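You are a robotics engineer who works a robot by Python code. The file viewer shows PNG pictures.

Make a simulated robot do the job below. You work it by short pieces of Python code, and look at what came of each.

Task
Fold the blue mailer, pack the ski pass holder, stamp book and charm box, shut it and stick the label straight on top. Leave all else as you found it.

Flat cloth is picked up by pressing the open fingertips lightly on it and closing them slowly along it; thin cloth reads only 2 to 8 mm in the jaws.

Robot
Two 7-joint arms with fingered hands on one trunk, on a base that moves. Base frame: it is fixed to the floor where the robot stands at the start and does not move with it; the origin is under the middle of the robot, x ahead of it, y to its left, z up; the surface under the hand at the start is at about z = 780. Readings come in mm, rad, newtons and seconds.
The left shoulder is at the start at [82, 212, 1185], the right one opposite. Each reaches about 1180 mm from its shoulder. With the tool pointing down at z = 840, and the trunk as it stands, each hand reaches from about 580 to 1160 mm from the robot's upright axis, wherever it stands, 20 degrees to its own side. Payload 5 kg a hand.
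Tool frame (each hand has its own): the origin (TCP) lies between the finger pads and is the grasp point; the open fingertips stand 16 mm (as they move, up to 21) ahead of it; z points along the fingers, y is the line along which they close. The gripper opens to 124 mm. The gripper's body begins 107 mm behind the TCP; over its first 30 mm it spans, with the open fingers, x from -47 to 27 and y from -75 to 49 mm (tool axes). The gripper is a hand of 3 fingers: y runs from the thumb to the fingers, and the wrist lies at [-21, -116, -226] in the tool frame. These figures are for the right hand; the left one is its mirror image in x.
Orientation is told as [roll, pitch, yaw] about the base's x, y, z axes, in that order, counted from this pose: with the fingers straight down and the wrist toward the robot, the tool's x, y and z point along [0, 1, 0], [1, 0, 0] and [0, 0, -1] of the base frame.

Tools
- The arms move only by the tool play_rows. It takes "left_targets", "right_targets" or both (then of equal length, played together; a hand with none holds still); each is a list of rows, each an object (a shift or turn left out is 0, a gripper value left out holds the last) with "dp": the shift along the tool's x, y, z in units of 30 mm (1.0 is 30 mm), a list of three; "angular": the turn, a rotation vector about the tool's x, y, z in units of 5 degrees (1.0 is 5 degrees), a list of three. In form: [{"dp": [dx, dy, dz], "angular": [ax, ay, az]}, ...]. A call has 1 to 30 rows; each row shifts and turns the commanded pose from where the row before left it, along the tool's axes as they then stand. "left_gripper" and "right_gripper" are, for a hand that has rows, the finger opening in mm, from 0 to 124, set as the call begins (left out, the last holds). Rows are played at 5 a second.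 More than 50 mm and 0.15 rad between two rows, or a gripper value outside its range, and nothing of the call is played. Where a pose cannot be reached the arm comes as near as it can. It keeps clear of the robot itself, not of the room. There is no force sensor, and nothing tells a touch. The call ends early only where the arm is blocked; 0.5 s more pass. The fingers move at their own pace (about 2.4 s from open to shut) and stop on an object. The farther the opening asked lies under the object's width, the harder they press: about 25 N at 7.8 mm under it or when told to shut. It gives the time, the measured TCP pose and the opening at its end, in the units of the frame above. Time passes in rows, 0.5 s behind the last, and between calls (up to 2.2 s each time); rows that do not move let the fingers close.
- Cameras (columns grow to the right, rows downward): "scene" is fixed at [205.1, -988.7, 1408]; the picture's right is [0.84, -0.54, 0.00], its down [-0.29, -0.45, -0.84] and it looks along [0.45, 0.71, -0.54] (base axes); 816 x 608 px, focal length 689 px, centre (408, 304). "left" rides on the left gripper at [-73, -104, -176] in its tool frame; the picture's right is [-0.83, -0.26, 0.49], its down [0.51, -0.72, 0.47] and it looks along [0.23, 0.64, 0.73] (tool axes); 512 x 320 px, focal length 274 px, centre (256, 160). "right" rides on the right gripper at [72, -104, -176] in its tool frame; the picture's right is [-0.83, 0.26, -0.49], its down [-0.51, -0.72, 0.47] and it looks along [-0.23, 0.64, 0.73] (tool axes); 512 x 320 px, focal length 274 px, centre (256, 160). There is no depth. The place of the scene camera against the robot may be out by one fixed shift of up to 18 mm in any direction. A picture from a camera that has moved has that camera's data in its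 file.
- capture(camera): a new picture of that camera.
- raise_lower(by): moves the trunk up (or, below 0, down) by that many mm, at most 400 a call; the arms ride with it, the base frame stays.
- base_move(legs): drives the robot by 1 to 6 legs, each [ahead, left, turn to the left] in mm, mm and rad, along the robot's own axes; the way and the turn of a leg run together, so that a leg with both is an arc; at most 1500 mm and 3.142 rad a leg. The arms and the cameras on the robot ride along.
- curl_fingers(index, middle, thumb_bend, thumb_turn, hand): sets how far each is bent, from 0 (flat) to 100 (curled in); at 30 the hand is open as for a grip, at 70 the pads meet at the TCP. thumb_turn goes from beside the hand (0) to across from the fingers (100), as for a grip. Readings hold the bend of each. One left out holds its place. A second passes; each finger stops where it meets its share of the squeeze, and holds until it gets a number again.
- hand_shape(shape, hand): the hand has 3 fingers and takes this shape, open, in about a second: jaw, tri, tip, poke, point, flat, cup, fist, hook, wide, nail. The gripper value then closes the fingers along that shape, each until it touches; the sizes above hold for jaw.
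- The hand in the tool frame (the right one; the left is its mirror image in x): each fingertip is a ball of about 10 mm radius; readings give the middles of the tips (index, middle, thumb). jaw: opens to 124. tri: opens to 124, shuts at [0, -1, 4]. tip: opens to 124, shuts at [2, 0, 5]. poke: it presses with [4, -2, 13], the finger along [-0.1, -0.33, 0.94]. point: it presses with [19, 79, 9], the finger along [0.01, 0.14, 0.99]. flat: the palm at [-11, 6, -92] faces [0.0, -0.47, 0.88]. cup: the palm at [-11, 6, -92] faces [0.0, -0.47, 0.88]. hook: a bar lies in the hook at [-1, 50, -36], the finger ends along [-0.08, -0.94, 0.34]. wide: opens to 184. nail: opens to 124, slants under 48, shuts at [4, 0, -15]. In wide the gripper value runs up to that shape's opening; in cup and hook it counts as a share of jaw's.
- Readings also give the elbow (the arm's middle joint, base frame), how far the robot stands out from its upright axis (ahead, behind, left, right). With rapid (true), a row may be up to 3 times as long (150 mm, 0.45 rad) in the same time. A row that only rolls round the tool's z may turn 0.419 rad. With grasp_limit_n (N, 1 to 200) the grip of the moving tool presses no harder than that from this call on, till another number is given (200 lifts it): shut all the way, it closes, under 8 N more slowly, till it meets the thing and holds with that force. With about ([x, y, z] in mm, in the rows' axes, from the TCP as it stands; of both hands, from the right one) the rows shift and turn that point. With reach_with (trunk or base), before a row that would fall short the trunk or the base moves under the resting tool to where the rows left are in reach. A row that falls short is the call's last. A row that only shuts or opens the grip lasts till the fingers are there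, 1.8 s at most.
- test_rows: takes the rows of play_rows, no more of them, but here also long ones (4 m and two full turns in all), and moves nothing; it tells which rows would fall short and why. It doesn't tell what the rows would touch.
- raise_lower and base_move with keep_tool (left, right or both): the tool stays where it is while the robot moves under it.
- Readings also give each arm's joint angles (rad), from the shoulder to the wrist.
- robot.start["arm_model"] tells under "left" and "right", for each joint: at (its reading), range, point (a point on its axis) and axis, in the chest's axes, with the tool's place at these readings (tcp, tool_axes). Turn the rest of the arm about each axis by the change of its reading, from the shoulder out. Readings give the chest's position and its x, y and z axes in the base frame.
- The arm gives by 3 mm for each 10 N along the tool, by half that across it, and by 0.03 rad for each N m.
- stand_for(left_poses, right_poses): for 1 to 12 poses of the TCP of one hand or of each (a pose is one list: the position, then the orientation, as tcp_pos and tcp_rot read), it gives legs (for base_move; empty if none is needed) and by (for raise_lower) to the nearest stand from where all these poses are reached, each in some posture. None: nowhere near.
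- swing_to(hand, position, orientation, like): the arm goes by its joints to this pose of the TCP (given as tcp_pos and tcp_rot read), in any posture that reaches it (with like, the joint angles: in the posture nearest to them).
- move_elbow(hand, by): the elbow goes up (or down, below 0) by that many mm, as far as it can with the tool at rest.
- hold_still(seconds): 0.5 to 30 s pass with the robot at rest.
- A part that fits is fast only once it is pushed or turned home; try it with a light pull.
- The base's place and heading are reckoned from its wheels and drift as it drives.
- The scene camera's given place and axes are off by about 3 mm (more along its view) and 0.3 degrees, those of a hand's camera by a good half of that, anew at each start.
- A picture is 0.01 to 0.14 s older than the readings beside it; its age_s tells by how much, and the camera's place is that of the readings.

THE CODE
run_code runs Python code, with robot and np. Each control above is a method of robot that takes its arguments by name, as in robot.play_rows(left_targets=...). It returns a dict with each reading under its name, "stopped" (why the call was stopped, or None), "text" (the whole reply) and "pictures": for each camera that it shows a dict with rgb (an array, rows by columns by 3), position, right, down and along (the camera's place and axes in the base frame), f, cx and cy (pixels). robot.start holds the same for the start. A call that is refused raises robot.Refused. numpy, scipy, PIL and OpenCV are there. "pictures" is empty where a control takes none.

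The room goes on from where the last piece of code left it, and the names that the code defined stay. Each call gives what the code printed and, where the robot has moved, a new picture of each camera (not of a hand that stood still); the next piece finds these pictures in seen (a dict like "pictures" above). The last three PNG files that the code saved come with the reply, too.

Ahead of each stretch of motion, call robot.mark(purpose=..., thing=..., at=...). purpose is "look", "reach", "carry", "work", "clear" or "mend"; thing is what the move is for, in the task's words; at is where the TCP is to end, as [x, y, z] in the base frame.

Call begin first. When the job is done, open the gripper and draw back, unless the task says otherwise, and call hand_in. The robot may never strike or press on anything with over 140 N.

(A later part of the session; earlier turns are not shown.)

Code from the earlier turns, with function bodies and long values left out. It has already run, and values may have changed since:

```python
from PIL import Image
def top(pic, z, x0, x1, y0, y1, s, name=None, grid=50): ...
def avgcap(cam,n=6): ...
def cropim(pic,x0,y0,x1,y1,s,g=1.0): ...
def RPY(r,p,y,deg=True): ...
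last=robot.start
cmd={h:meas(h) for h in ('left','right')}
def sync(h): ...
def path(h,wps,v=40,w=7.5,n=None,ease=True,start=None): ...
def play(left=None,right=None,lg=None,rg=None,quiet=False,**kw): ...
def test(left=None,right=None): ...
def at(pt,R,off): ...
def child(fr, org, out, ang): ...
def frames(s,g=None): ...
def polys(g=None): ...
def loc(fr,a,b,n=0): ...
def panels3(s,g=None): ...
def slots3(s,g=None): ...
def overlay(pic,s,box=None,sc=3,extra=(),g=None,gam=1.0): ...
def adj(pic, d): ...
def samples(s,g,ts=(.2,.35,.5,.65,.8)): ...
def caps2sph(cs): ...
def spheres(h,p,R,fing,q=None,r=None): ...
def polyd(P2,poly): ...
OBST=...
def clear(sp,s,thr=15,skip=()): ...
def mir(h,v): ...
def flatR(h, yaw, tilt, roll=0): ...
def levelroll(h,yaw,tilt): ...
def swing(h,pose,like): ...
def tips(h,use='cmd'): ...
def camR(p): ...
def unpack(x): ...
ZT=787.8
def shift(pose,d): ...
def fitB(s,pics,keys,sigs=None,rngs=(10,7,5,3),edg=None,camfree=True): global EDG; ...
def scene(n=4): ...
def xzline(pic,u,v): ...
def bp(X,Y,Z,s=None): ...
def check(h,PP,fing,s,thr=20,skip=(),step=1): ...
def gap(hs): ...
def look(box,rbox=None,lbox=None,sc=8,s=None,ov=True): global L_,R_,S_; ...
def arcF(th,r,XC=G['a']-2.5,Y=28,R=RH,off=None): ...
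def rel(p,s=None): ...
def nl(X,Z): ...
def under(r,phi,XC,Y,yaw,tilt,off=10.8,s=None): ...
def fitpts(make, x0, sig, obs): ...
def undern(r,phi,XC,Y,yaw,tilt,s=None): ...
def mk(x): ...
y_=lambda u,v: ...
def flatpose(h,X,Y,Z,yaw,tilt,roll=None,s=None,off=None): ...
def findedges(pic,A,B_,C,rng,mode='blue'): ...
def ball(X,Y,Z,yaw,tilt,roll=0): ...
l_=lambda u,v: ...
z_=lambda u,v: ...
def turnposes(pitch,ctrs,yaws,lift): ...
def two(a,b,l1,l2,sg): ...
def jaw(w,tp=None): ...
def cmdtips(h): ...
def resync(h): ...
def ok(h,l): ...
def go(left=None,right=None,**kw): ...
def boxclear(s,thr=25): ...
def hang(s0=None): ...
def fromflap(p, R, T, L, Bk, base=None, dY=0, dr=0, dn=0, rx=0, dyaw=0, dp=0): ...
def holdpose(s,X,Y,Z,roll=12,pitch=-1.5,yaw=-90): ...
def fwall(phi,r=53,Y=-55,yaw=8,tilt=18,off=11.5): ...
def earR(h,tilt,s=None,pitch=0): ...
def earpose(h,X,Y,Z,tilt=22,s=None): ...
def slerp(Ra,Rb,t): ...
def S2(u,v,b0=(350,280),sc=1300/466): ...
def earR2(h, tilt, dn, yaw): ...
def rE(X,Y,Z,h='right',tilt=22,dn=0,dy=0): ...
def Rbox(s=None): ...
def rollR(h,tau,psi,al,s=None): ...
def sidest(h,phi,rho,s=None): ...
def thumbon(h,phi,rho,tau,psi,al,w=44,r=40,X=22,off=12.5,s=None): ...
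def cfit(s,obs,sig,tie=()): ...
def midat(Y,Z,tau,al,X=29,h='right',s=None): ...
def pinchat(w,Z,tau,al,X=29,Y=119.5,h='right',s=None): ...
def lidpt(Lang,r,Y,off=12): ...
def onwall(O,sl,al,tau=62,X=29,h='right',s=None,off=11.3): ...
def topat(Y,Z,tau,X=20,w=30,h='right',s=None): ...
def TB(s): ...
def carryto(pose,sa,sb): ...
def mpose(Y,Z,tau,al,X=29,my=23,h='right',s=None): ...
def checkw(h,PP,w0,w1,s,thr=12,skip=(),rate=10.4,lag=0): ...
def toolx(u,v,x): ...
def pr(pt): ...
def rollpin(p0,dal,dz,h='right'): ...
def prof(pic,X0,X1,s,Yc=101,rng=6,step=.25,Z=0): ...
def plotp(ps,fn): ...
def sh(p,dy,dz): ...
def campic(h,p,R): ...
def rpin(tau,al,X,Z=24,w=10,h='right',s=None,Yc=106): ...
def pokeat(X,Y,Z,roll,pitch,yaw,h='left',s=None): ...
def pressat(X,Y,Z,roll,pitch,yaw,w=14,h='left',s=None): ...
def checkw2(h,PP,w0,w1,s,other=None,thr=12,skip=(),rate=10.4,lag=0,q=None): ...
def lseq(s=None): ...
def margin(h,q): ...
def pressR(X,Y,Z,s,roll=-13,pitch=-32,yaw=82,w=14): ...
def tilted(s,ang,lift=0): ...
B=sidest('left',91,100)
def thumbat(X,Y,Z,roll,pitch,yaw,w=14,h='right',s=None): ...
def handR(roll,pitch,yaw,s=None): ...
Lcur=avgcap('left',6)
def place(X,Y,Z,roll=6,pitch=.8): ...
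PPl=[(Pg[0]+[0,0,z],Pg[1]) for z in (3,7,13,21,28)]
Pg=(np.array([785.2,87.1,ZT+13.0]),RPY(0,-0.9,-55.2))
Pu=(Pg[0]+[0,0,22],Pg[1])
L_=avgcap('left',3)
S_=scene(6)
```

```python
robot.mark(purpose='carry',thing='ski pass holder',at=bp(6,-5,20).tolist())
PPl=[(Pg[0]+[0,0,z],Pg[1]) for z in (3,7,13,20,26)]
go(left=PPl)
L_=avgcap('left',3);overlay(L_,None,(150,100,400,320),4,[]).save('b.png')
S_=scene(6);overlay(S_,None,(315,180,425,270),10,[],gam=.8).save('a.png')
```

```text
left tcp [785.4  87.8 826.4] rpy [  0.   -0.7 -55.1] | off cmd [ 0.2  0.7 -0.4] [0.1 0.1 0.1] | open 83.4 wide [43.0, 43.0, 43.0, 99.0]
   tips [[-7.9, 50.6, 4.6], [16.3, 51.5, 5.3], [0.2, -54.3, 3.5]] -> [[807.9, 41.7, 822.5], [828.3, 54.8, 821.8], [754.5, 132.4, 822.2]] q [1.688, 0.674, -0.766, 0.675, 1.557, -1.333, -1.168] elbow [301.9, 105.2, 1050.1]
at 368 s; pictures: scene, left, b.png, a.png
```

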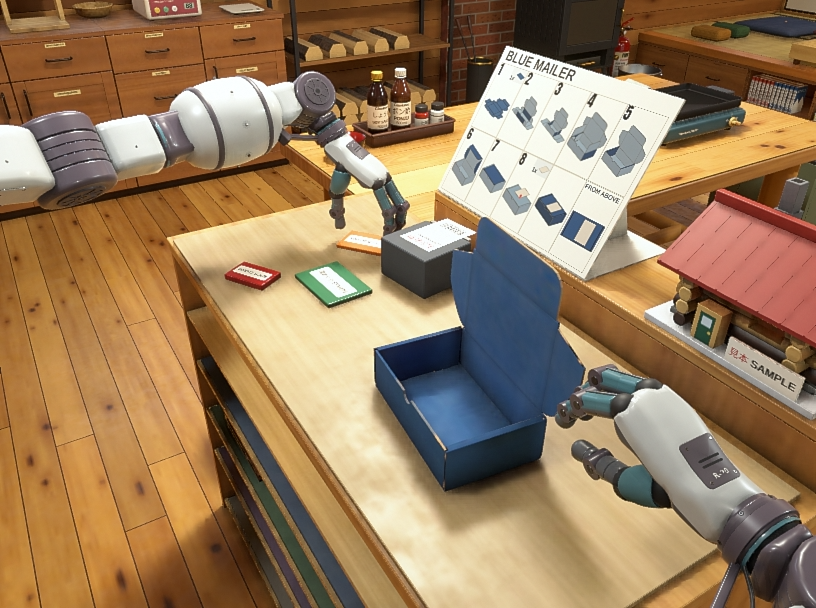

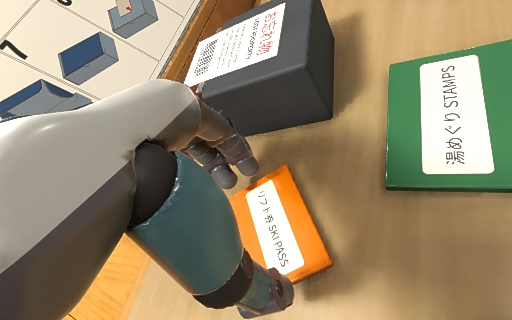

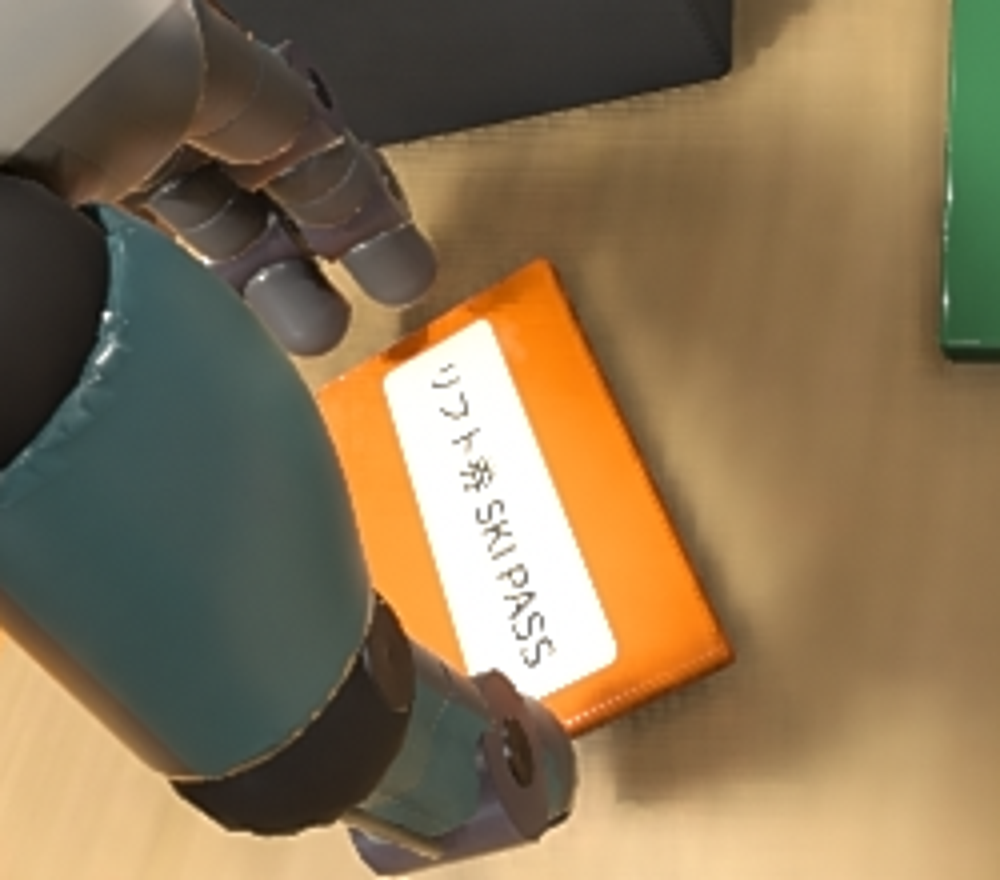

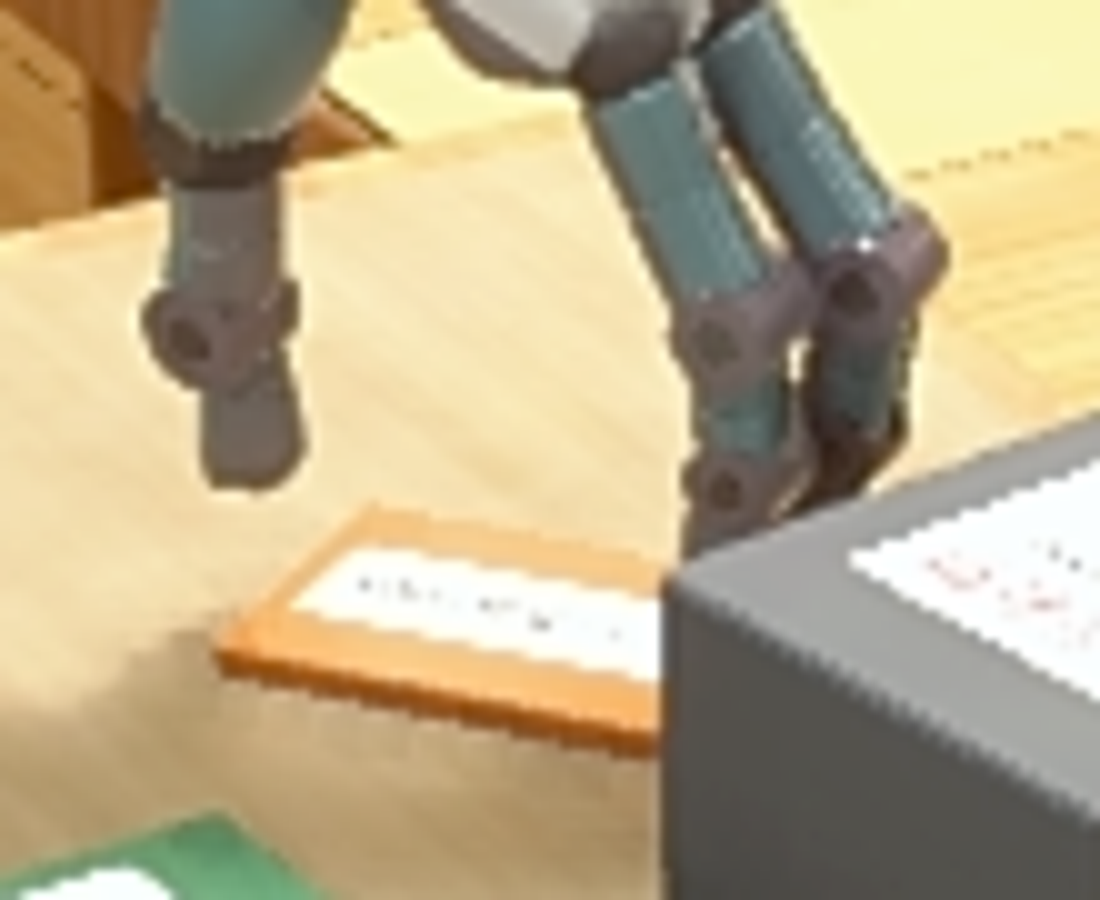

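```python
L_=avgcap('left',5);S_=scene(8)
top(L_,794.5,700,880,-10,170,5,'a.png')
ims=[top(p,ZT,410,610,-60,330,2.0,grid=50) for p in (S_,Lcur)]
Image.fromarray(np.vstack(ims)).resize((1170,1200)).save('b.png')
cropim(S_,160,215,300,345,8,1).save('c.png')
```

```text
at 368 s; pictures: a.png, b.png, c.png
```

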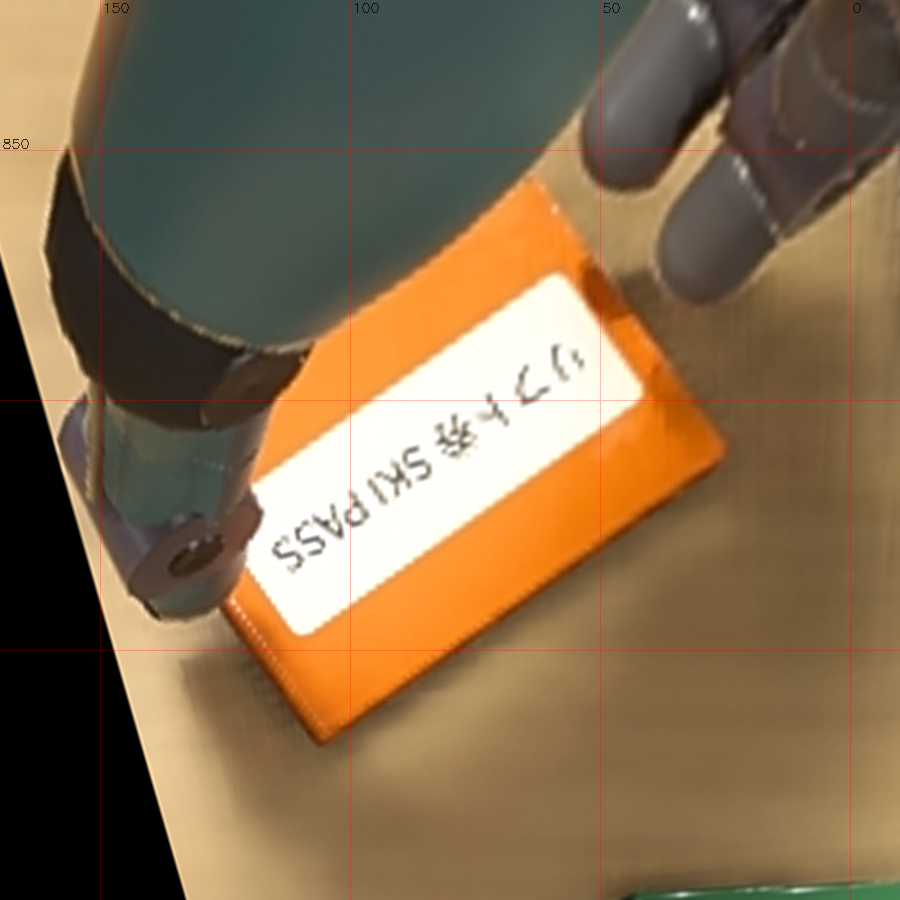

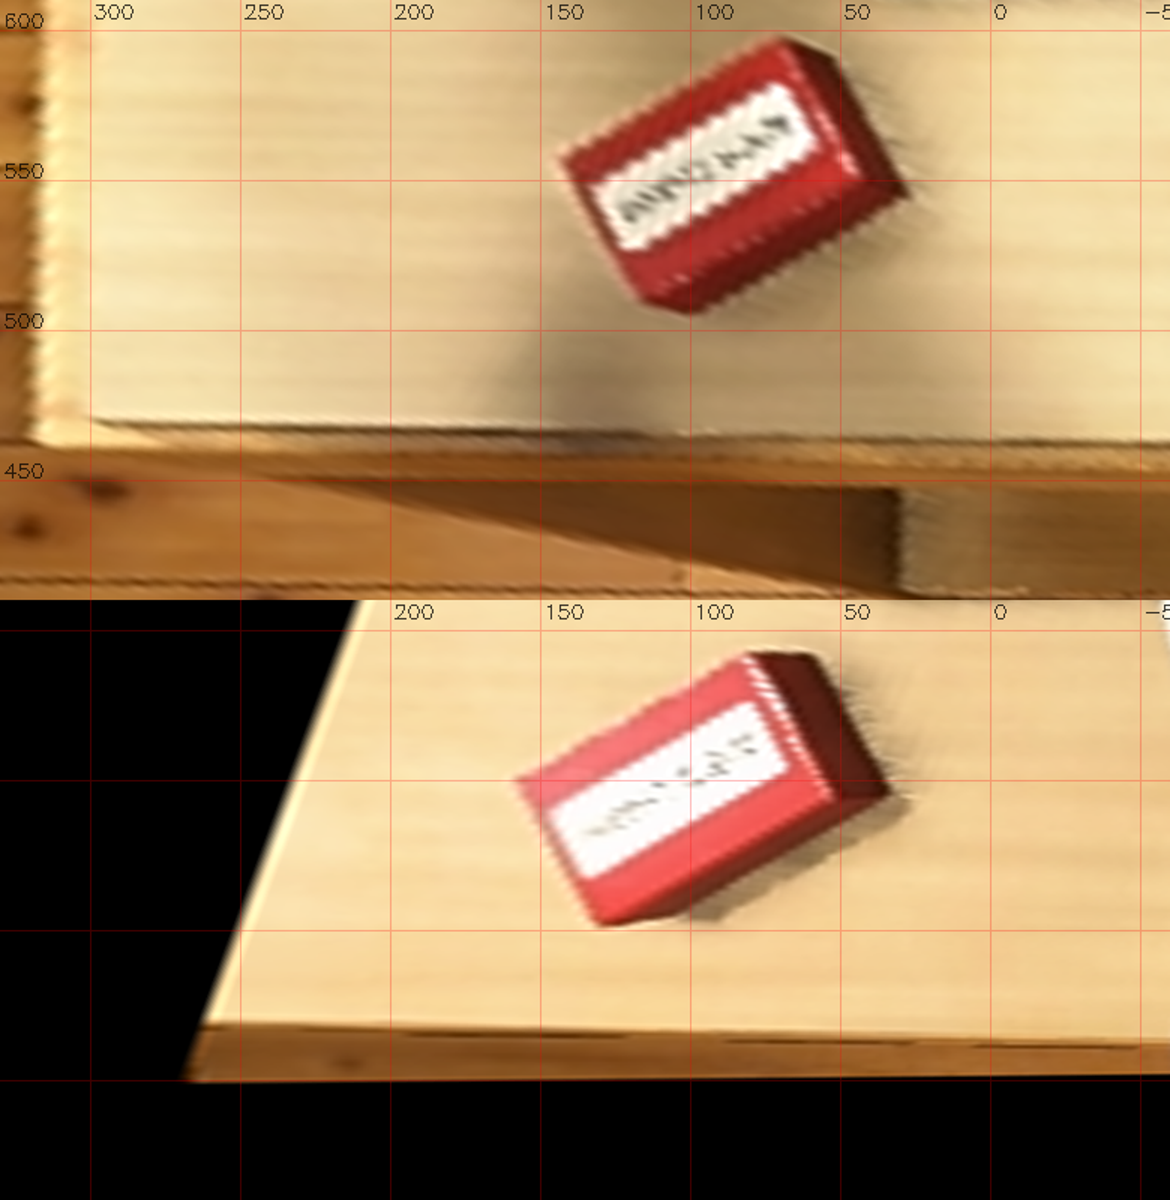

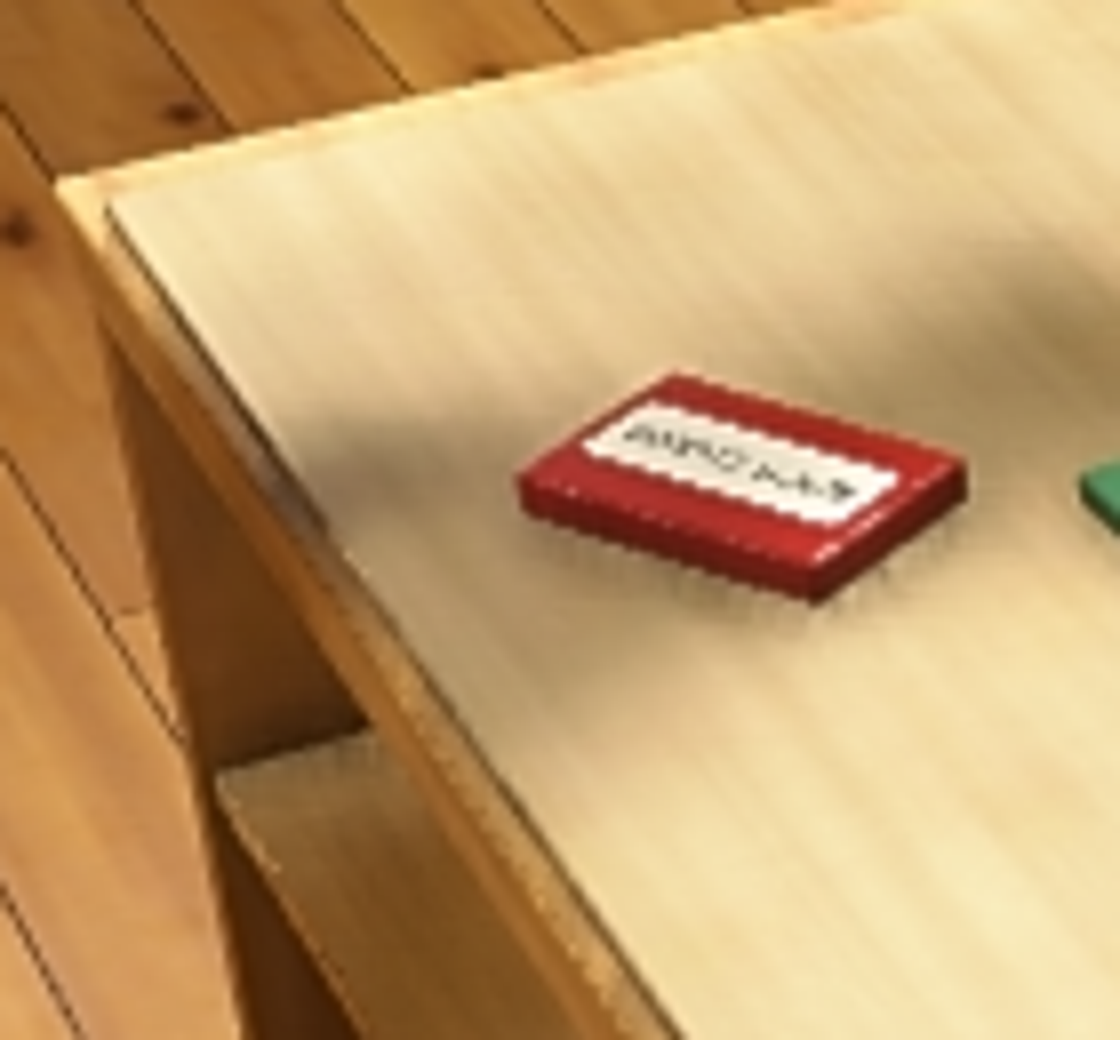

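```python
c0=np.array([787.7,84.7]);th0,th1=np.radians(125.4),np.radians(169);Rr=227.6;sl=163
pts=[]
for u in np.linspace(0,1,12):
    th=th0+(th1-th0)*u;pts.append((c0+Rr*np.array([np.sin(th)-np.sin(th0),np.cos(th0)-np.cos(th)]),th))
pts.append((pts[-1][0]+sl*np.array([np.cos(th1),np.sin(th1)]),th1))
W=[(np.r_[p,ZT+14.8],RPY(0,-0.9,np.degrees(t)-180)) for p,t in pts]
print(W[-1][0])
Pu=(W[0][0]+[0,0,18],W[0][1])
PPa=path('left',[Pu],n=2)+path('left',[W[0]],n=3,start=Pu)
PPb=[W[0]]+path('left',W[1:],v=22,start=W[0])
OB=dict(OBST);OBST['charm']=((503,30,700),(595,138,802));OBST['book']=((612,-82,700),(705,45,799))
qq=checkw2('left',PPb,97,97,None,thr=18,skip=('mat','table'));print(qq.round(2),len(PPb))
robot.mark(purpose='mend',thing='ski pass holder, slid to the edge of the mat for a grip',at=W[-1][0].tolist())
go(left=PPa,lg=108)
go(left=PPb,lg=97,grasp_limit_n=8)
print([round(t[2]-ZT,1) for t in tips('left','meas')])
L_=avgcap('left',5);top(L_,794.5,400,580,110,290,5,'a.png')
S_=scene(6);overlay(S_,None,(140,180,290,310),8,[],gam=.9).save('b.png')
```

```text
[485.6 207.4 802.6]
[ 0.9  1.6 -0.7  1.8  1.5 -0.5  0. ] 18
left tcp [787.9  83.2 803.7] rpy [ -0.1  -0.7 -54.6] | off cmd [ 0.2 -1.5  1.1] [ 0.1  0.2 -0. ] | open 106.7 wide [35.0, 35.0, 36.0, 98.0]
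   tips [[-9.3, 63.7, 5.0], [16.3, 62.9, 5.6], [-0.6, -65.2, 3.2]] -> [[817.2, 25.8, 799.5], [837.7, 41.3, 798.9], [749.7, 136.0, 799.7]] q [1.679, 0.661, -0.796, 0.646, 1.583, -1.297, -1.189] elbow [302.4, 95.3, 1045.7]
left tcp [484.3 208.  804.4] rpy [ -0.1  -0.9 -10.9] | off cmd [-1.3  0.6  1.8] [-0.1  0.1  0.1] | open 94.6 wide [39.0, 39.0, 40.0, 98.0]
   tips [[-9.0, 57.7, 4.7], [15.0, 58.4, 4.3], [-0.4, -58.9, 3.4]] -> [[539.3, 188.2, 800.6], [544.5, 211.6, 800.9], [426.5, 218.8, 800.1]] q [0.988, 1.607, -0.82, 1.794, 1.499, -0.541, 0.033] elbow [-39.3, 303.8, 1188.7]
[np.float64(12.8), np.float64(13.1), np.float64(12.3)]
at 374 s; pictures: scene, left, a.png, b.png
```

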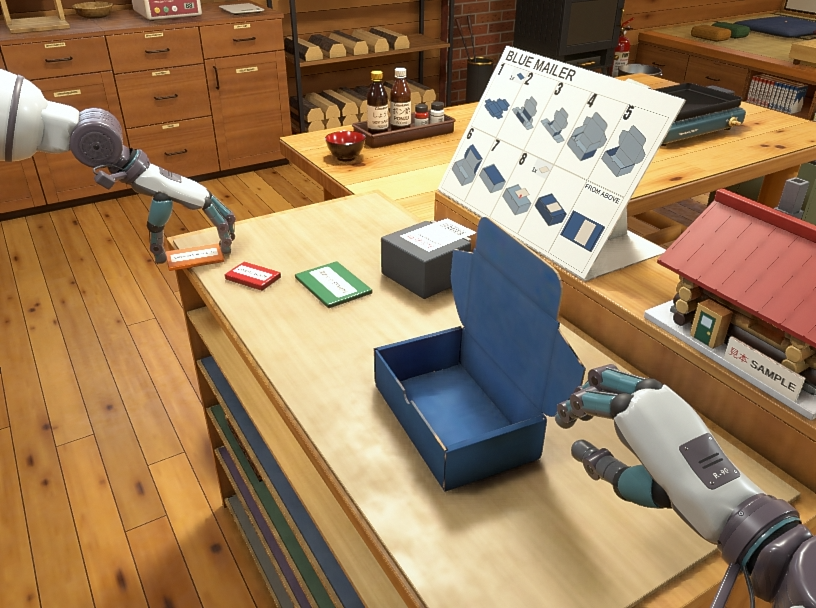

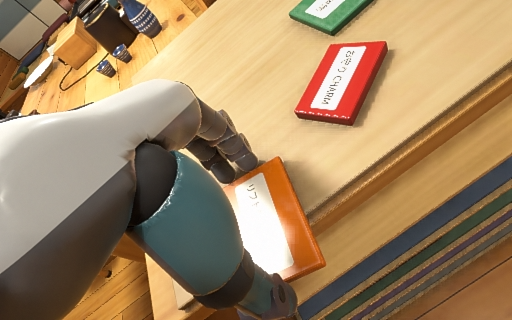

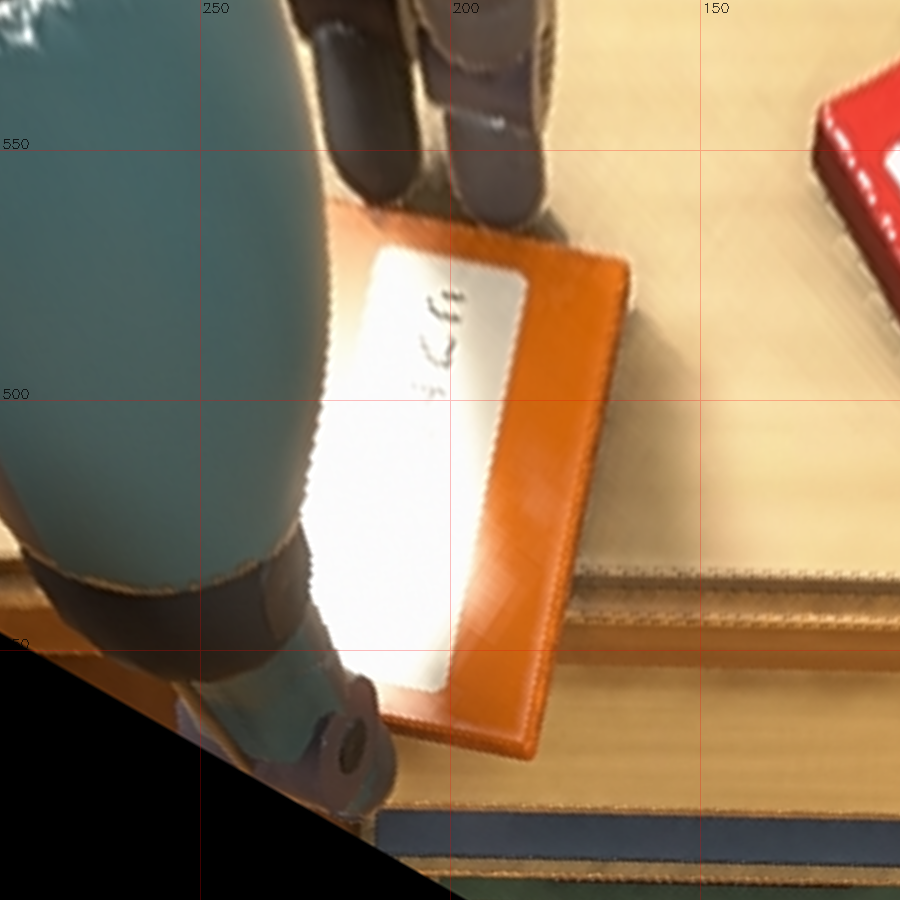

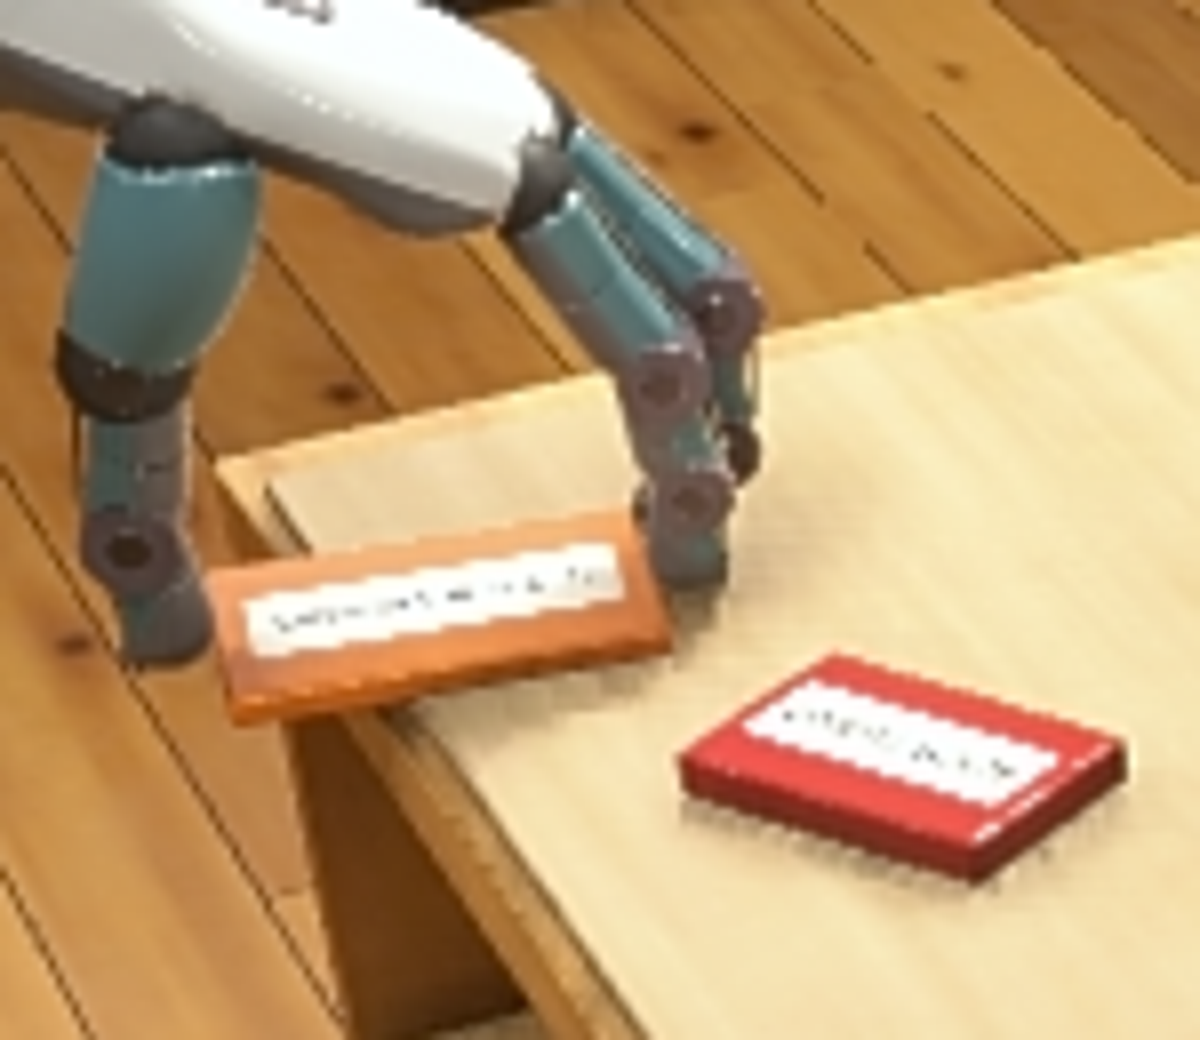

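```python
Lslide=L_
p0,R0=cmd['left']
Pg=(np.array([448.8,213.6,ZT+7.2]),RPY(0,-1.0,-100.9))
Pl=(p0+[0,0,18],R0)
Pu=(Pg[0]+[0,0,27],Pg[1])
PPa=[cmd['left'],(p0+[0,0,8],R0),Pl]
PPb=path('left',[((Pl[0]+Pu[0])/2+[0,0,4],slerp(R0,Pg[1],.5)),Pu],w=8.2,start=Pl)
qq=checkw2('left',PPb+[Pg],84,84,None,thr=12,skip=('mat','table'));print(qq.round(2),len(PPb))
robot.mark(purpose='reach',thing='ski pass holder',at=Pg[0].tolist())
go(left=PPa,lg=106,quiet=True)
go(left=PPb,lg=84)
L_=avgcap('left',5);top(L_,794.8,400,580,110,290,5,'a.png')
print([t.round(1) for t in tips('left','meas')])
```

```text
[ 1.2  1.3 -0.7  1.3  2.  -1.6 -1.8] 12
left tcp [447.6 213.1 822.6] rpy [   0.    -1.5 -100.7] | off cmd [-1.2 -0.5  0.6] [-0.5  0.1  0.2] | open 82.3 wide [43.0, 43.0, 44.0, 99.0]
   tips [[-9.4, 51.1, 5.1], [15.8, 53.0, 5.4], [0.5, -53.0, 2.9]] -> [[428.8, 164.5, 818.8], [453.2, 158.0, 818.6], [457.9, 265.0, 818.3]] q [1.23, 1.299, -0.747, 1.349, 2.028, -1.642, -1.791] elbow [55.4, 278.2, 1088.6]
[array([428.8, 164.5, 818.8]), array([453.2, 158. , 818.6]), array([457.9, 265. , 818.3])]
at 379 s; pictures: scene, left, a.png
```

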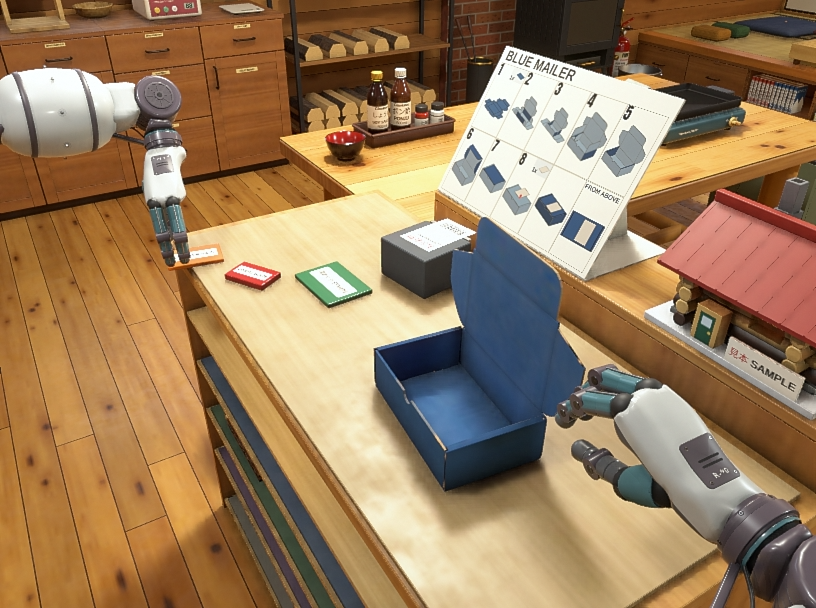

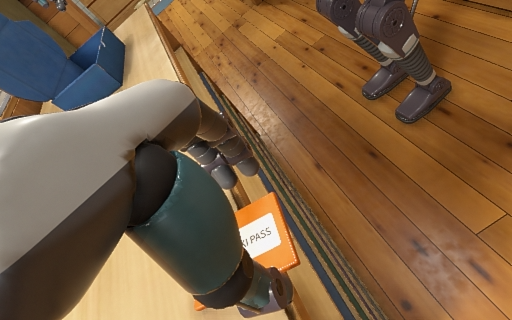

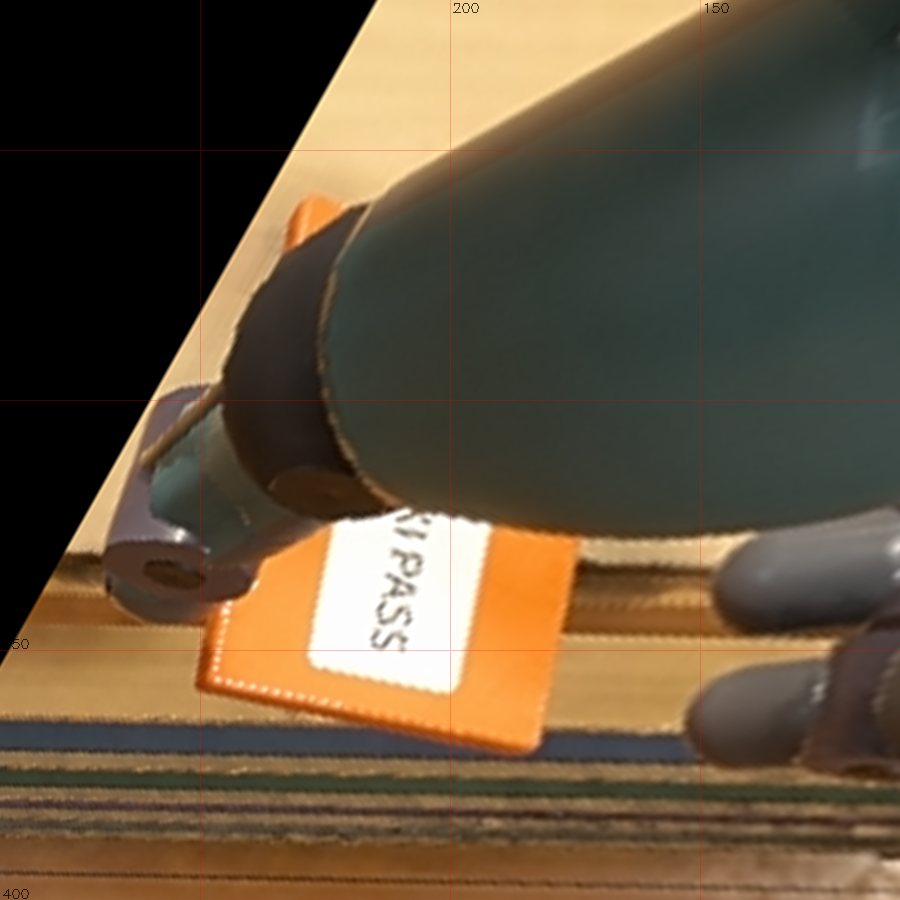

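```python
Pg=(np.array([450.3,213.3,ZT+7.0]),RPY(0,-1.0,-101.2))
go(left=path('left',[Pg],n=3))
print([(t-[0,0,ZT]).round(1) for t in tips('left','meas')])
go(left=[Pg]*3,lg=52,grasp_limit_n=12)
print([(t-[0,0,ZT]).round(1) for t in tips('left','meas')])
L_=avgcap('left',3);overlay(L_,None,(150,120,350,320),5,[]).save('b.png')
S_=scene(6);overlay(S_,None,(140,200,250,300),10,[],gam=.9).save('a.png')
```

```text
left tcp [450.2 212.1 796.3] rpy [   0.    -1.  -101.1] | off cmd [-0.1 -1.2  1.5] [-0.   0.   0.1] | open 82.3 wide [43.0, 43.0, 44.0, 99.0]
   tips [[-9.4, 51.1, 5.1], [15.8, 53.0, 5.4], [-0.2, -52.4, 3.5]] -> [[431.1, 163.7, 792.1], [455.5, 157.0, 791.9], [460.1, 263.5, 791.9]] q [1.21, 1.274, -0.752, 1.326, 2.004, -1.621, -1.822] elbow [57.5, 274.8, 1074.4]
[array([431.1, 163.7,   4.3]), array([455.5, 157. ,   4.1]), array([460.1, 263.5,   4.1])]
left tcp [450.1 212.  796.5] rpy [   0.1   -0.9 -101.3] | off cmd [-0.2 -1.3  1.7] [ 0.1 -0.1 -0.1] | open 62.3 wide [50.0, 49.0, 50.0, 100.0]
   tips [[-8.4, 40.6, 4.5], [16.1, 42.1, 5.6], [-0.5, -41.6, 3.8]] -> [[433.9, 173.8, 792.6], [457.6, 167.5, 791.6], [457.8, 252.8, 792.1]] q [1.21, 1.276, -0.752, 1.328, 2.002, -1.621, -1.822] elbow [57.5, 274.8, 1074.4]
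[array([433.9, 173.8,   4.8]), array([457.6, 167.5,   3.8]), array([457.8, 252.8,   4.3])]
at 381 s; pictures: scene, left, b.png, a.png
```

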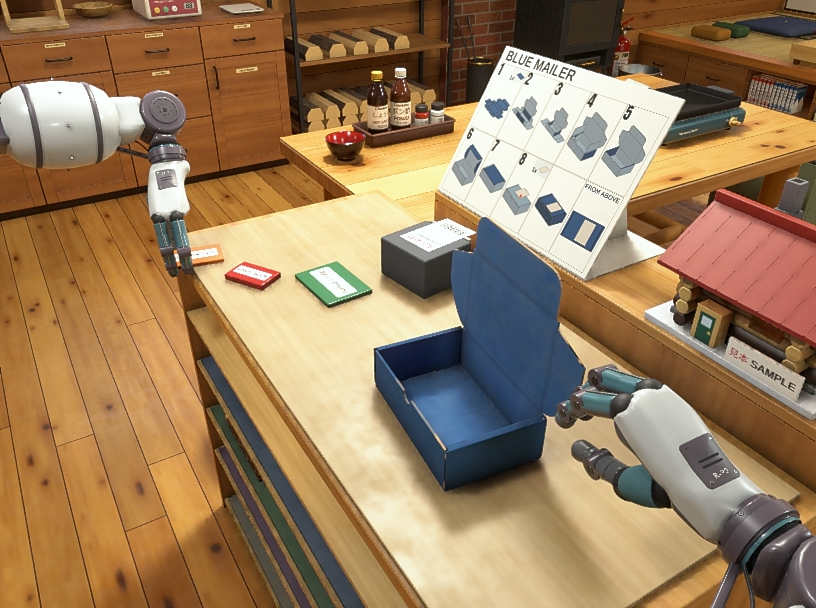

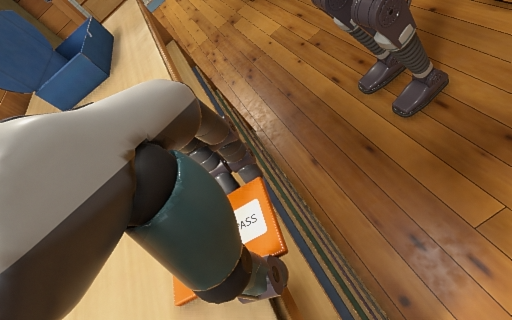

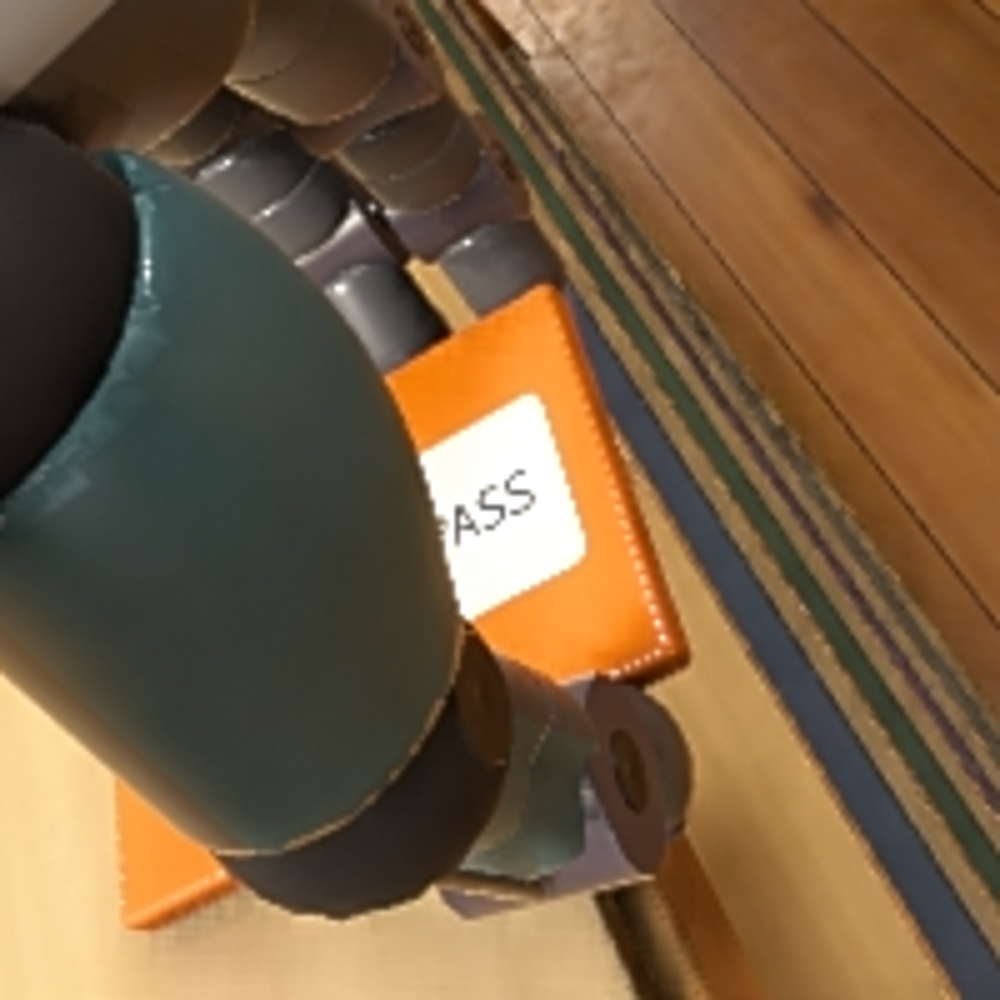

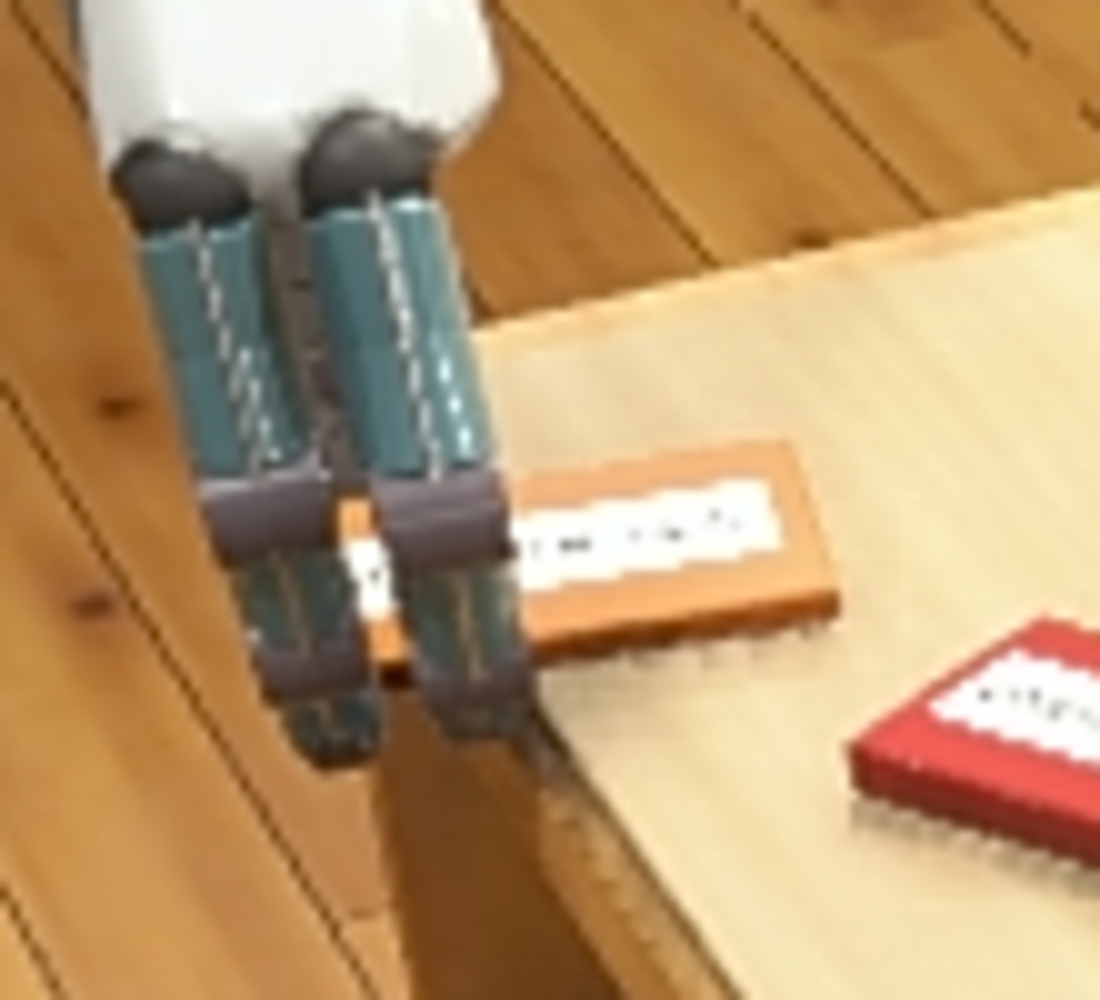

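```python
robot.mark(purpose='carry',thing='ski pass holder',at=bp(32,0,18).tolist())
PPl=[(Pg[0]+d,Pg[1]) for d in ([0,0,5],[1,0,13],[10,-2,22],[26,-8,29],[38,-14,33])]
go(left=PPl)
L_=avgcap('left',3);overlay(L_,None,(150,120,350,320),5,[]).save('b.png')
S_=scene(6);overlay(S_,None,(160,190,270,290),10,[],gam=.9).save('a.png')
```

```text
left tcp [487.  200.1 827.7] rpy [  -0.1   -1.1 -101.2] | off cmd [-1.3  0.8 -0.1] [-0.1  0.1 -0. ] | open 62.2 wide [50.0, 49.0, 50.0, 100.0]
   tips [[-8.4, 40.6, 4.5], [16.1, 42.1, 5.6], [-0.5, -41.6, 3.8]] -> [[470.8, 161.8, 824.0], [494.6, 155.6, 822.9], [494.6, 240.9, 823.1]] q [1.339, 1.211, -0.778, 1.276, 1.969, -1.695, -1.766] elbow [93.3, 264.3, 1067.1]
at 382 s; pictures: scene, left, b.png, a.png
```

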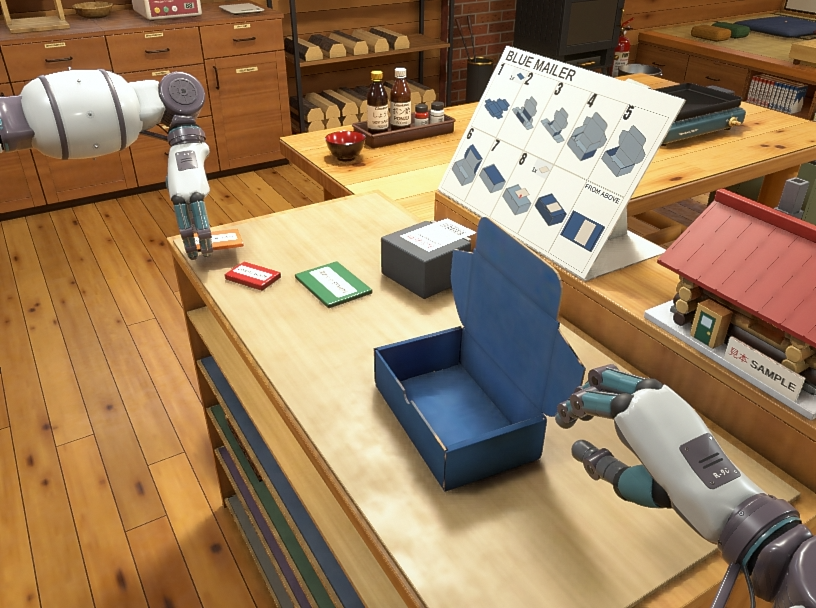

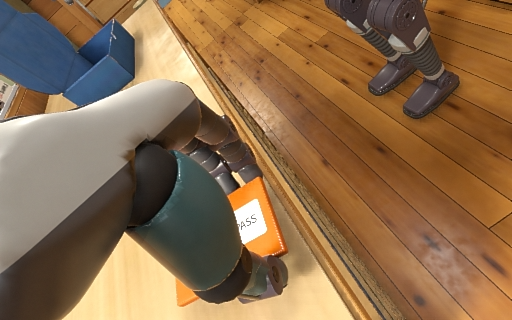

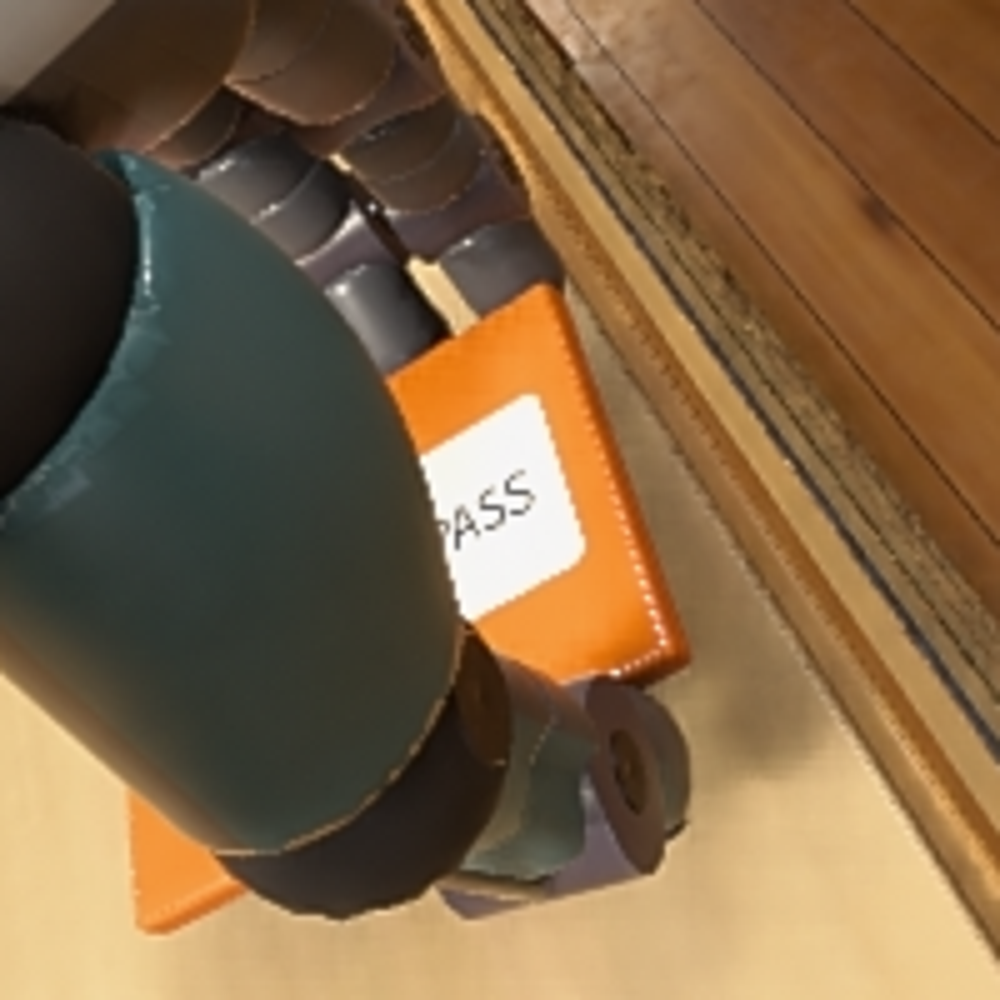

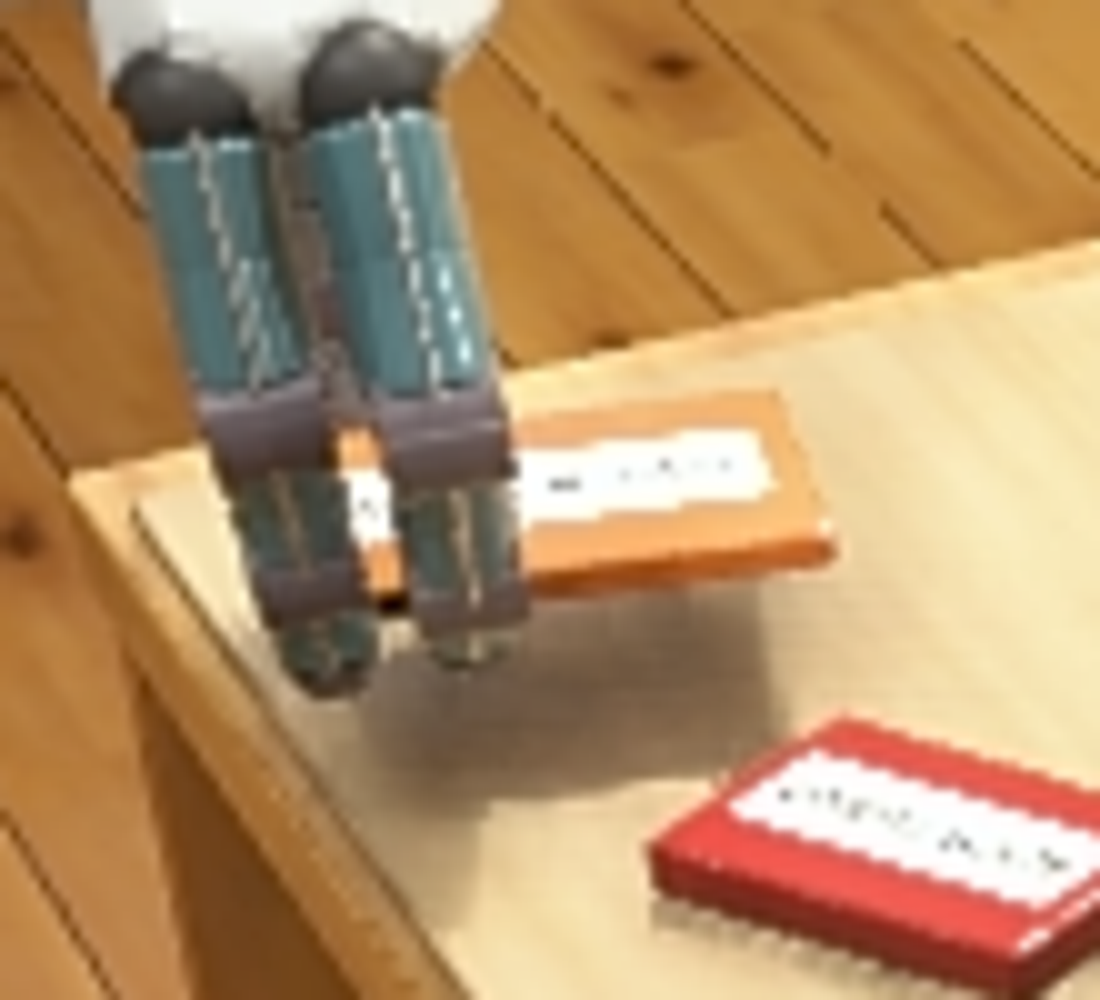

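```python
above=place(33,0,92,roll=0,pitch=-1)
PPl=path('left',[(np.array([545,20,880.]),RPY(0,-1,-100)),(bp(46,-170,112),above[1]),(bp(38,-40,108),above[1]),above],v=40,w=8)
Rnow=spheres('right',*cmd['right'],jaw(14),np.array(last['right_joint angles']))
qq=checkw2('left',PPl,62,62,B,thr=14,other=Rnow);print(len(PPl),qq.round(2))
qq=checkw2('left',[place(32,0,20,roll=0,pitch=-1)],76,76,B,thr=14,q=qq);print(qq.round(2))
go(left=PPl,grasp_limit_n=17)
look((340,230,620,500),None,(100,60,420,320))
```

```text
18 [ 1.7  0.5 -1.2  1.5  1.7 -1.3 -0.8]
0 [ 601.7 -413.9  808.3] 76 0.0 {('index', 'base'): 6.8, ('middle', 'base'): 6.3, ('thumb', 'base'): 6.2, ('index', 'F'): 8.7, ('index', 'mat'): 7.3, ('middle', 'mat'): 6.8, ('thumb', 'mat'): 6.7} 
[ 1.6  0.5 -1.2  1.5  1.7 -1.2 -0.9]
left tcp [ 601.1 -415.1  879.3] rpy [  0.1  -0.8 -98. ] | off cmd [ 0.4 -1.3 -1. ] [ 0.2 -0.1 -0.2] | open 61.1 wide [50.0, 49.0, 51.0, 100.0]
   tips [[-8.4, 40.6, 4.5], [15.8, 41.0, 4.7], [-0.5, -41.6, 3.8]] -> [[587.1, -454.2, 875.4], [611.1, -458.0, 875.2], [606.4, -373.9, 874.9]] q [1.634, 0.457, -1.012, 1.513, 1.592, -1.393, -0.813] elbow [340.1, 8.0, 995.9]
at 386 s; pictures: scene, left, a.png, c.png
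```

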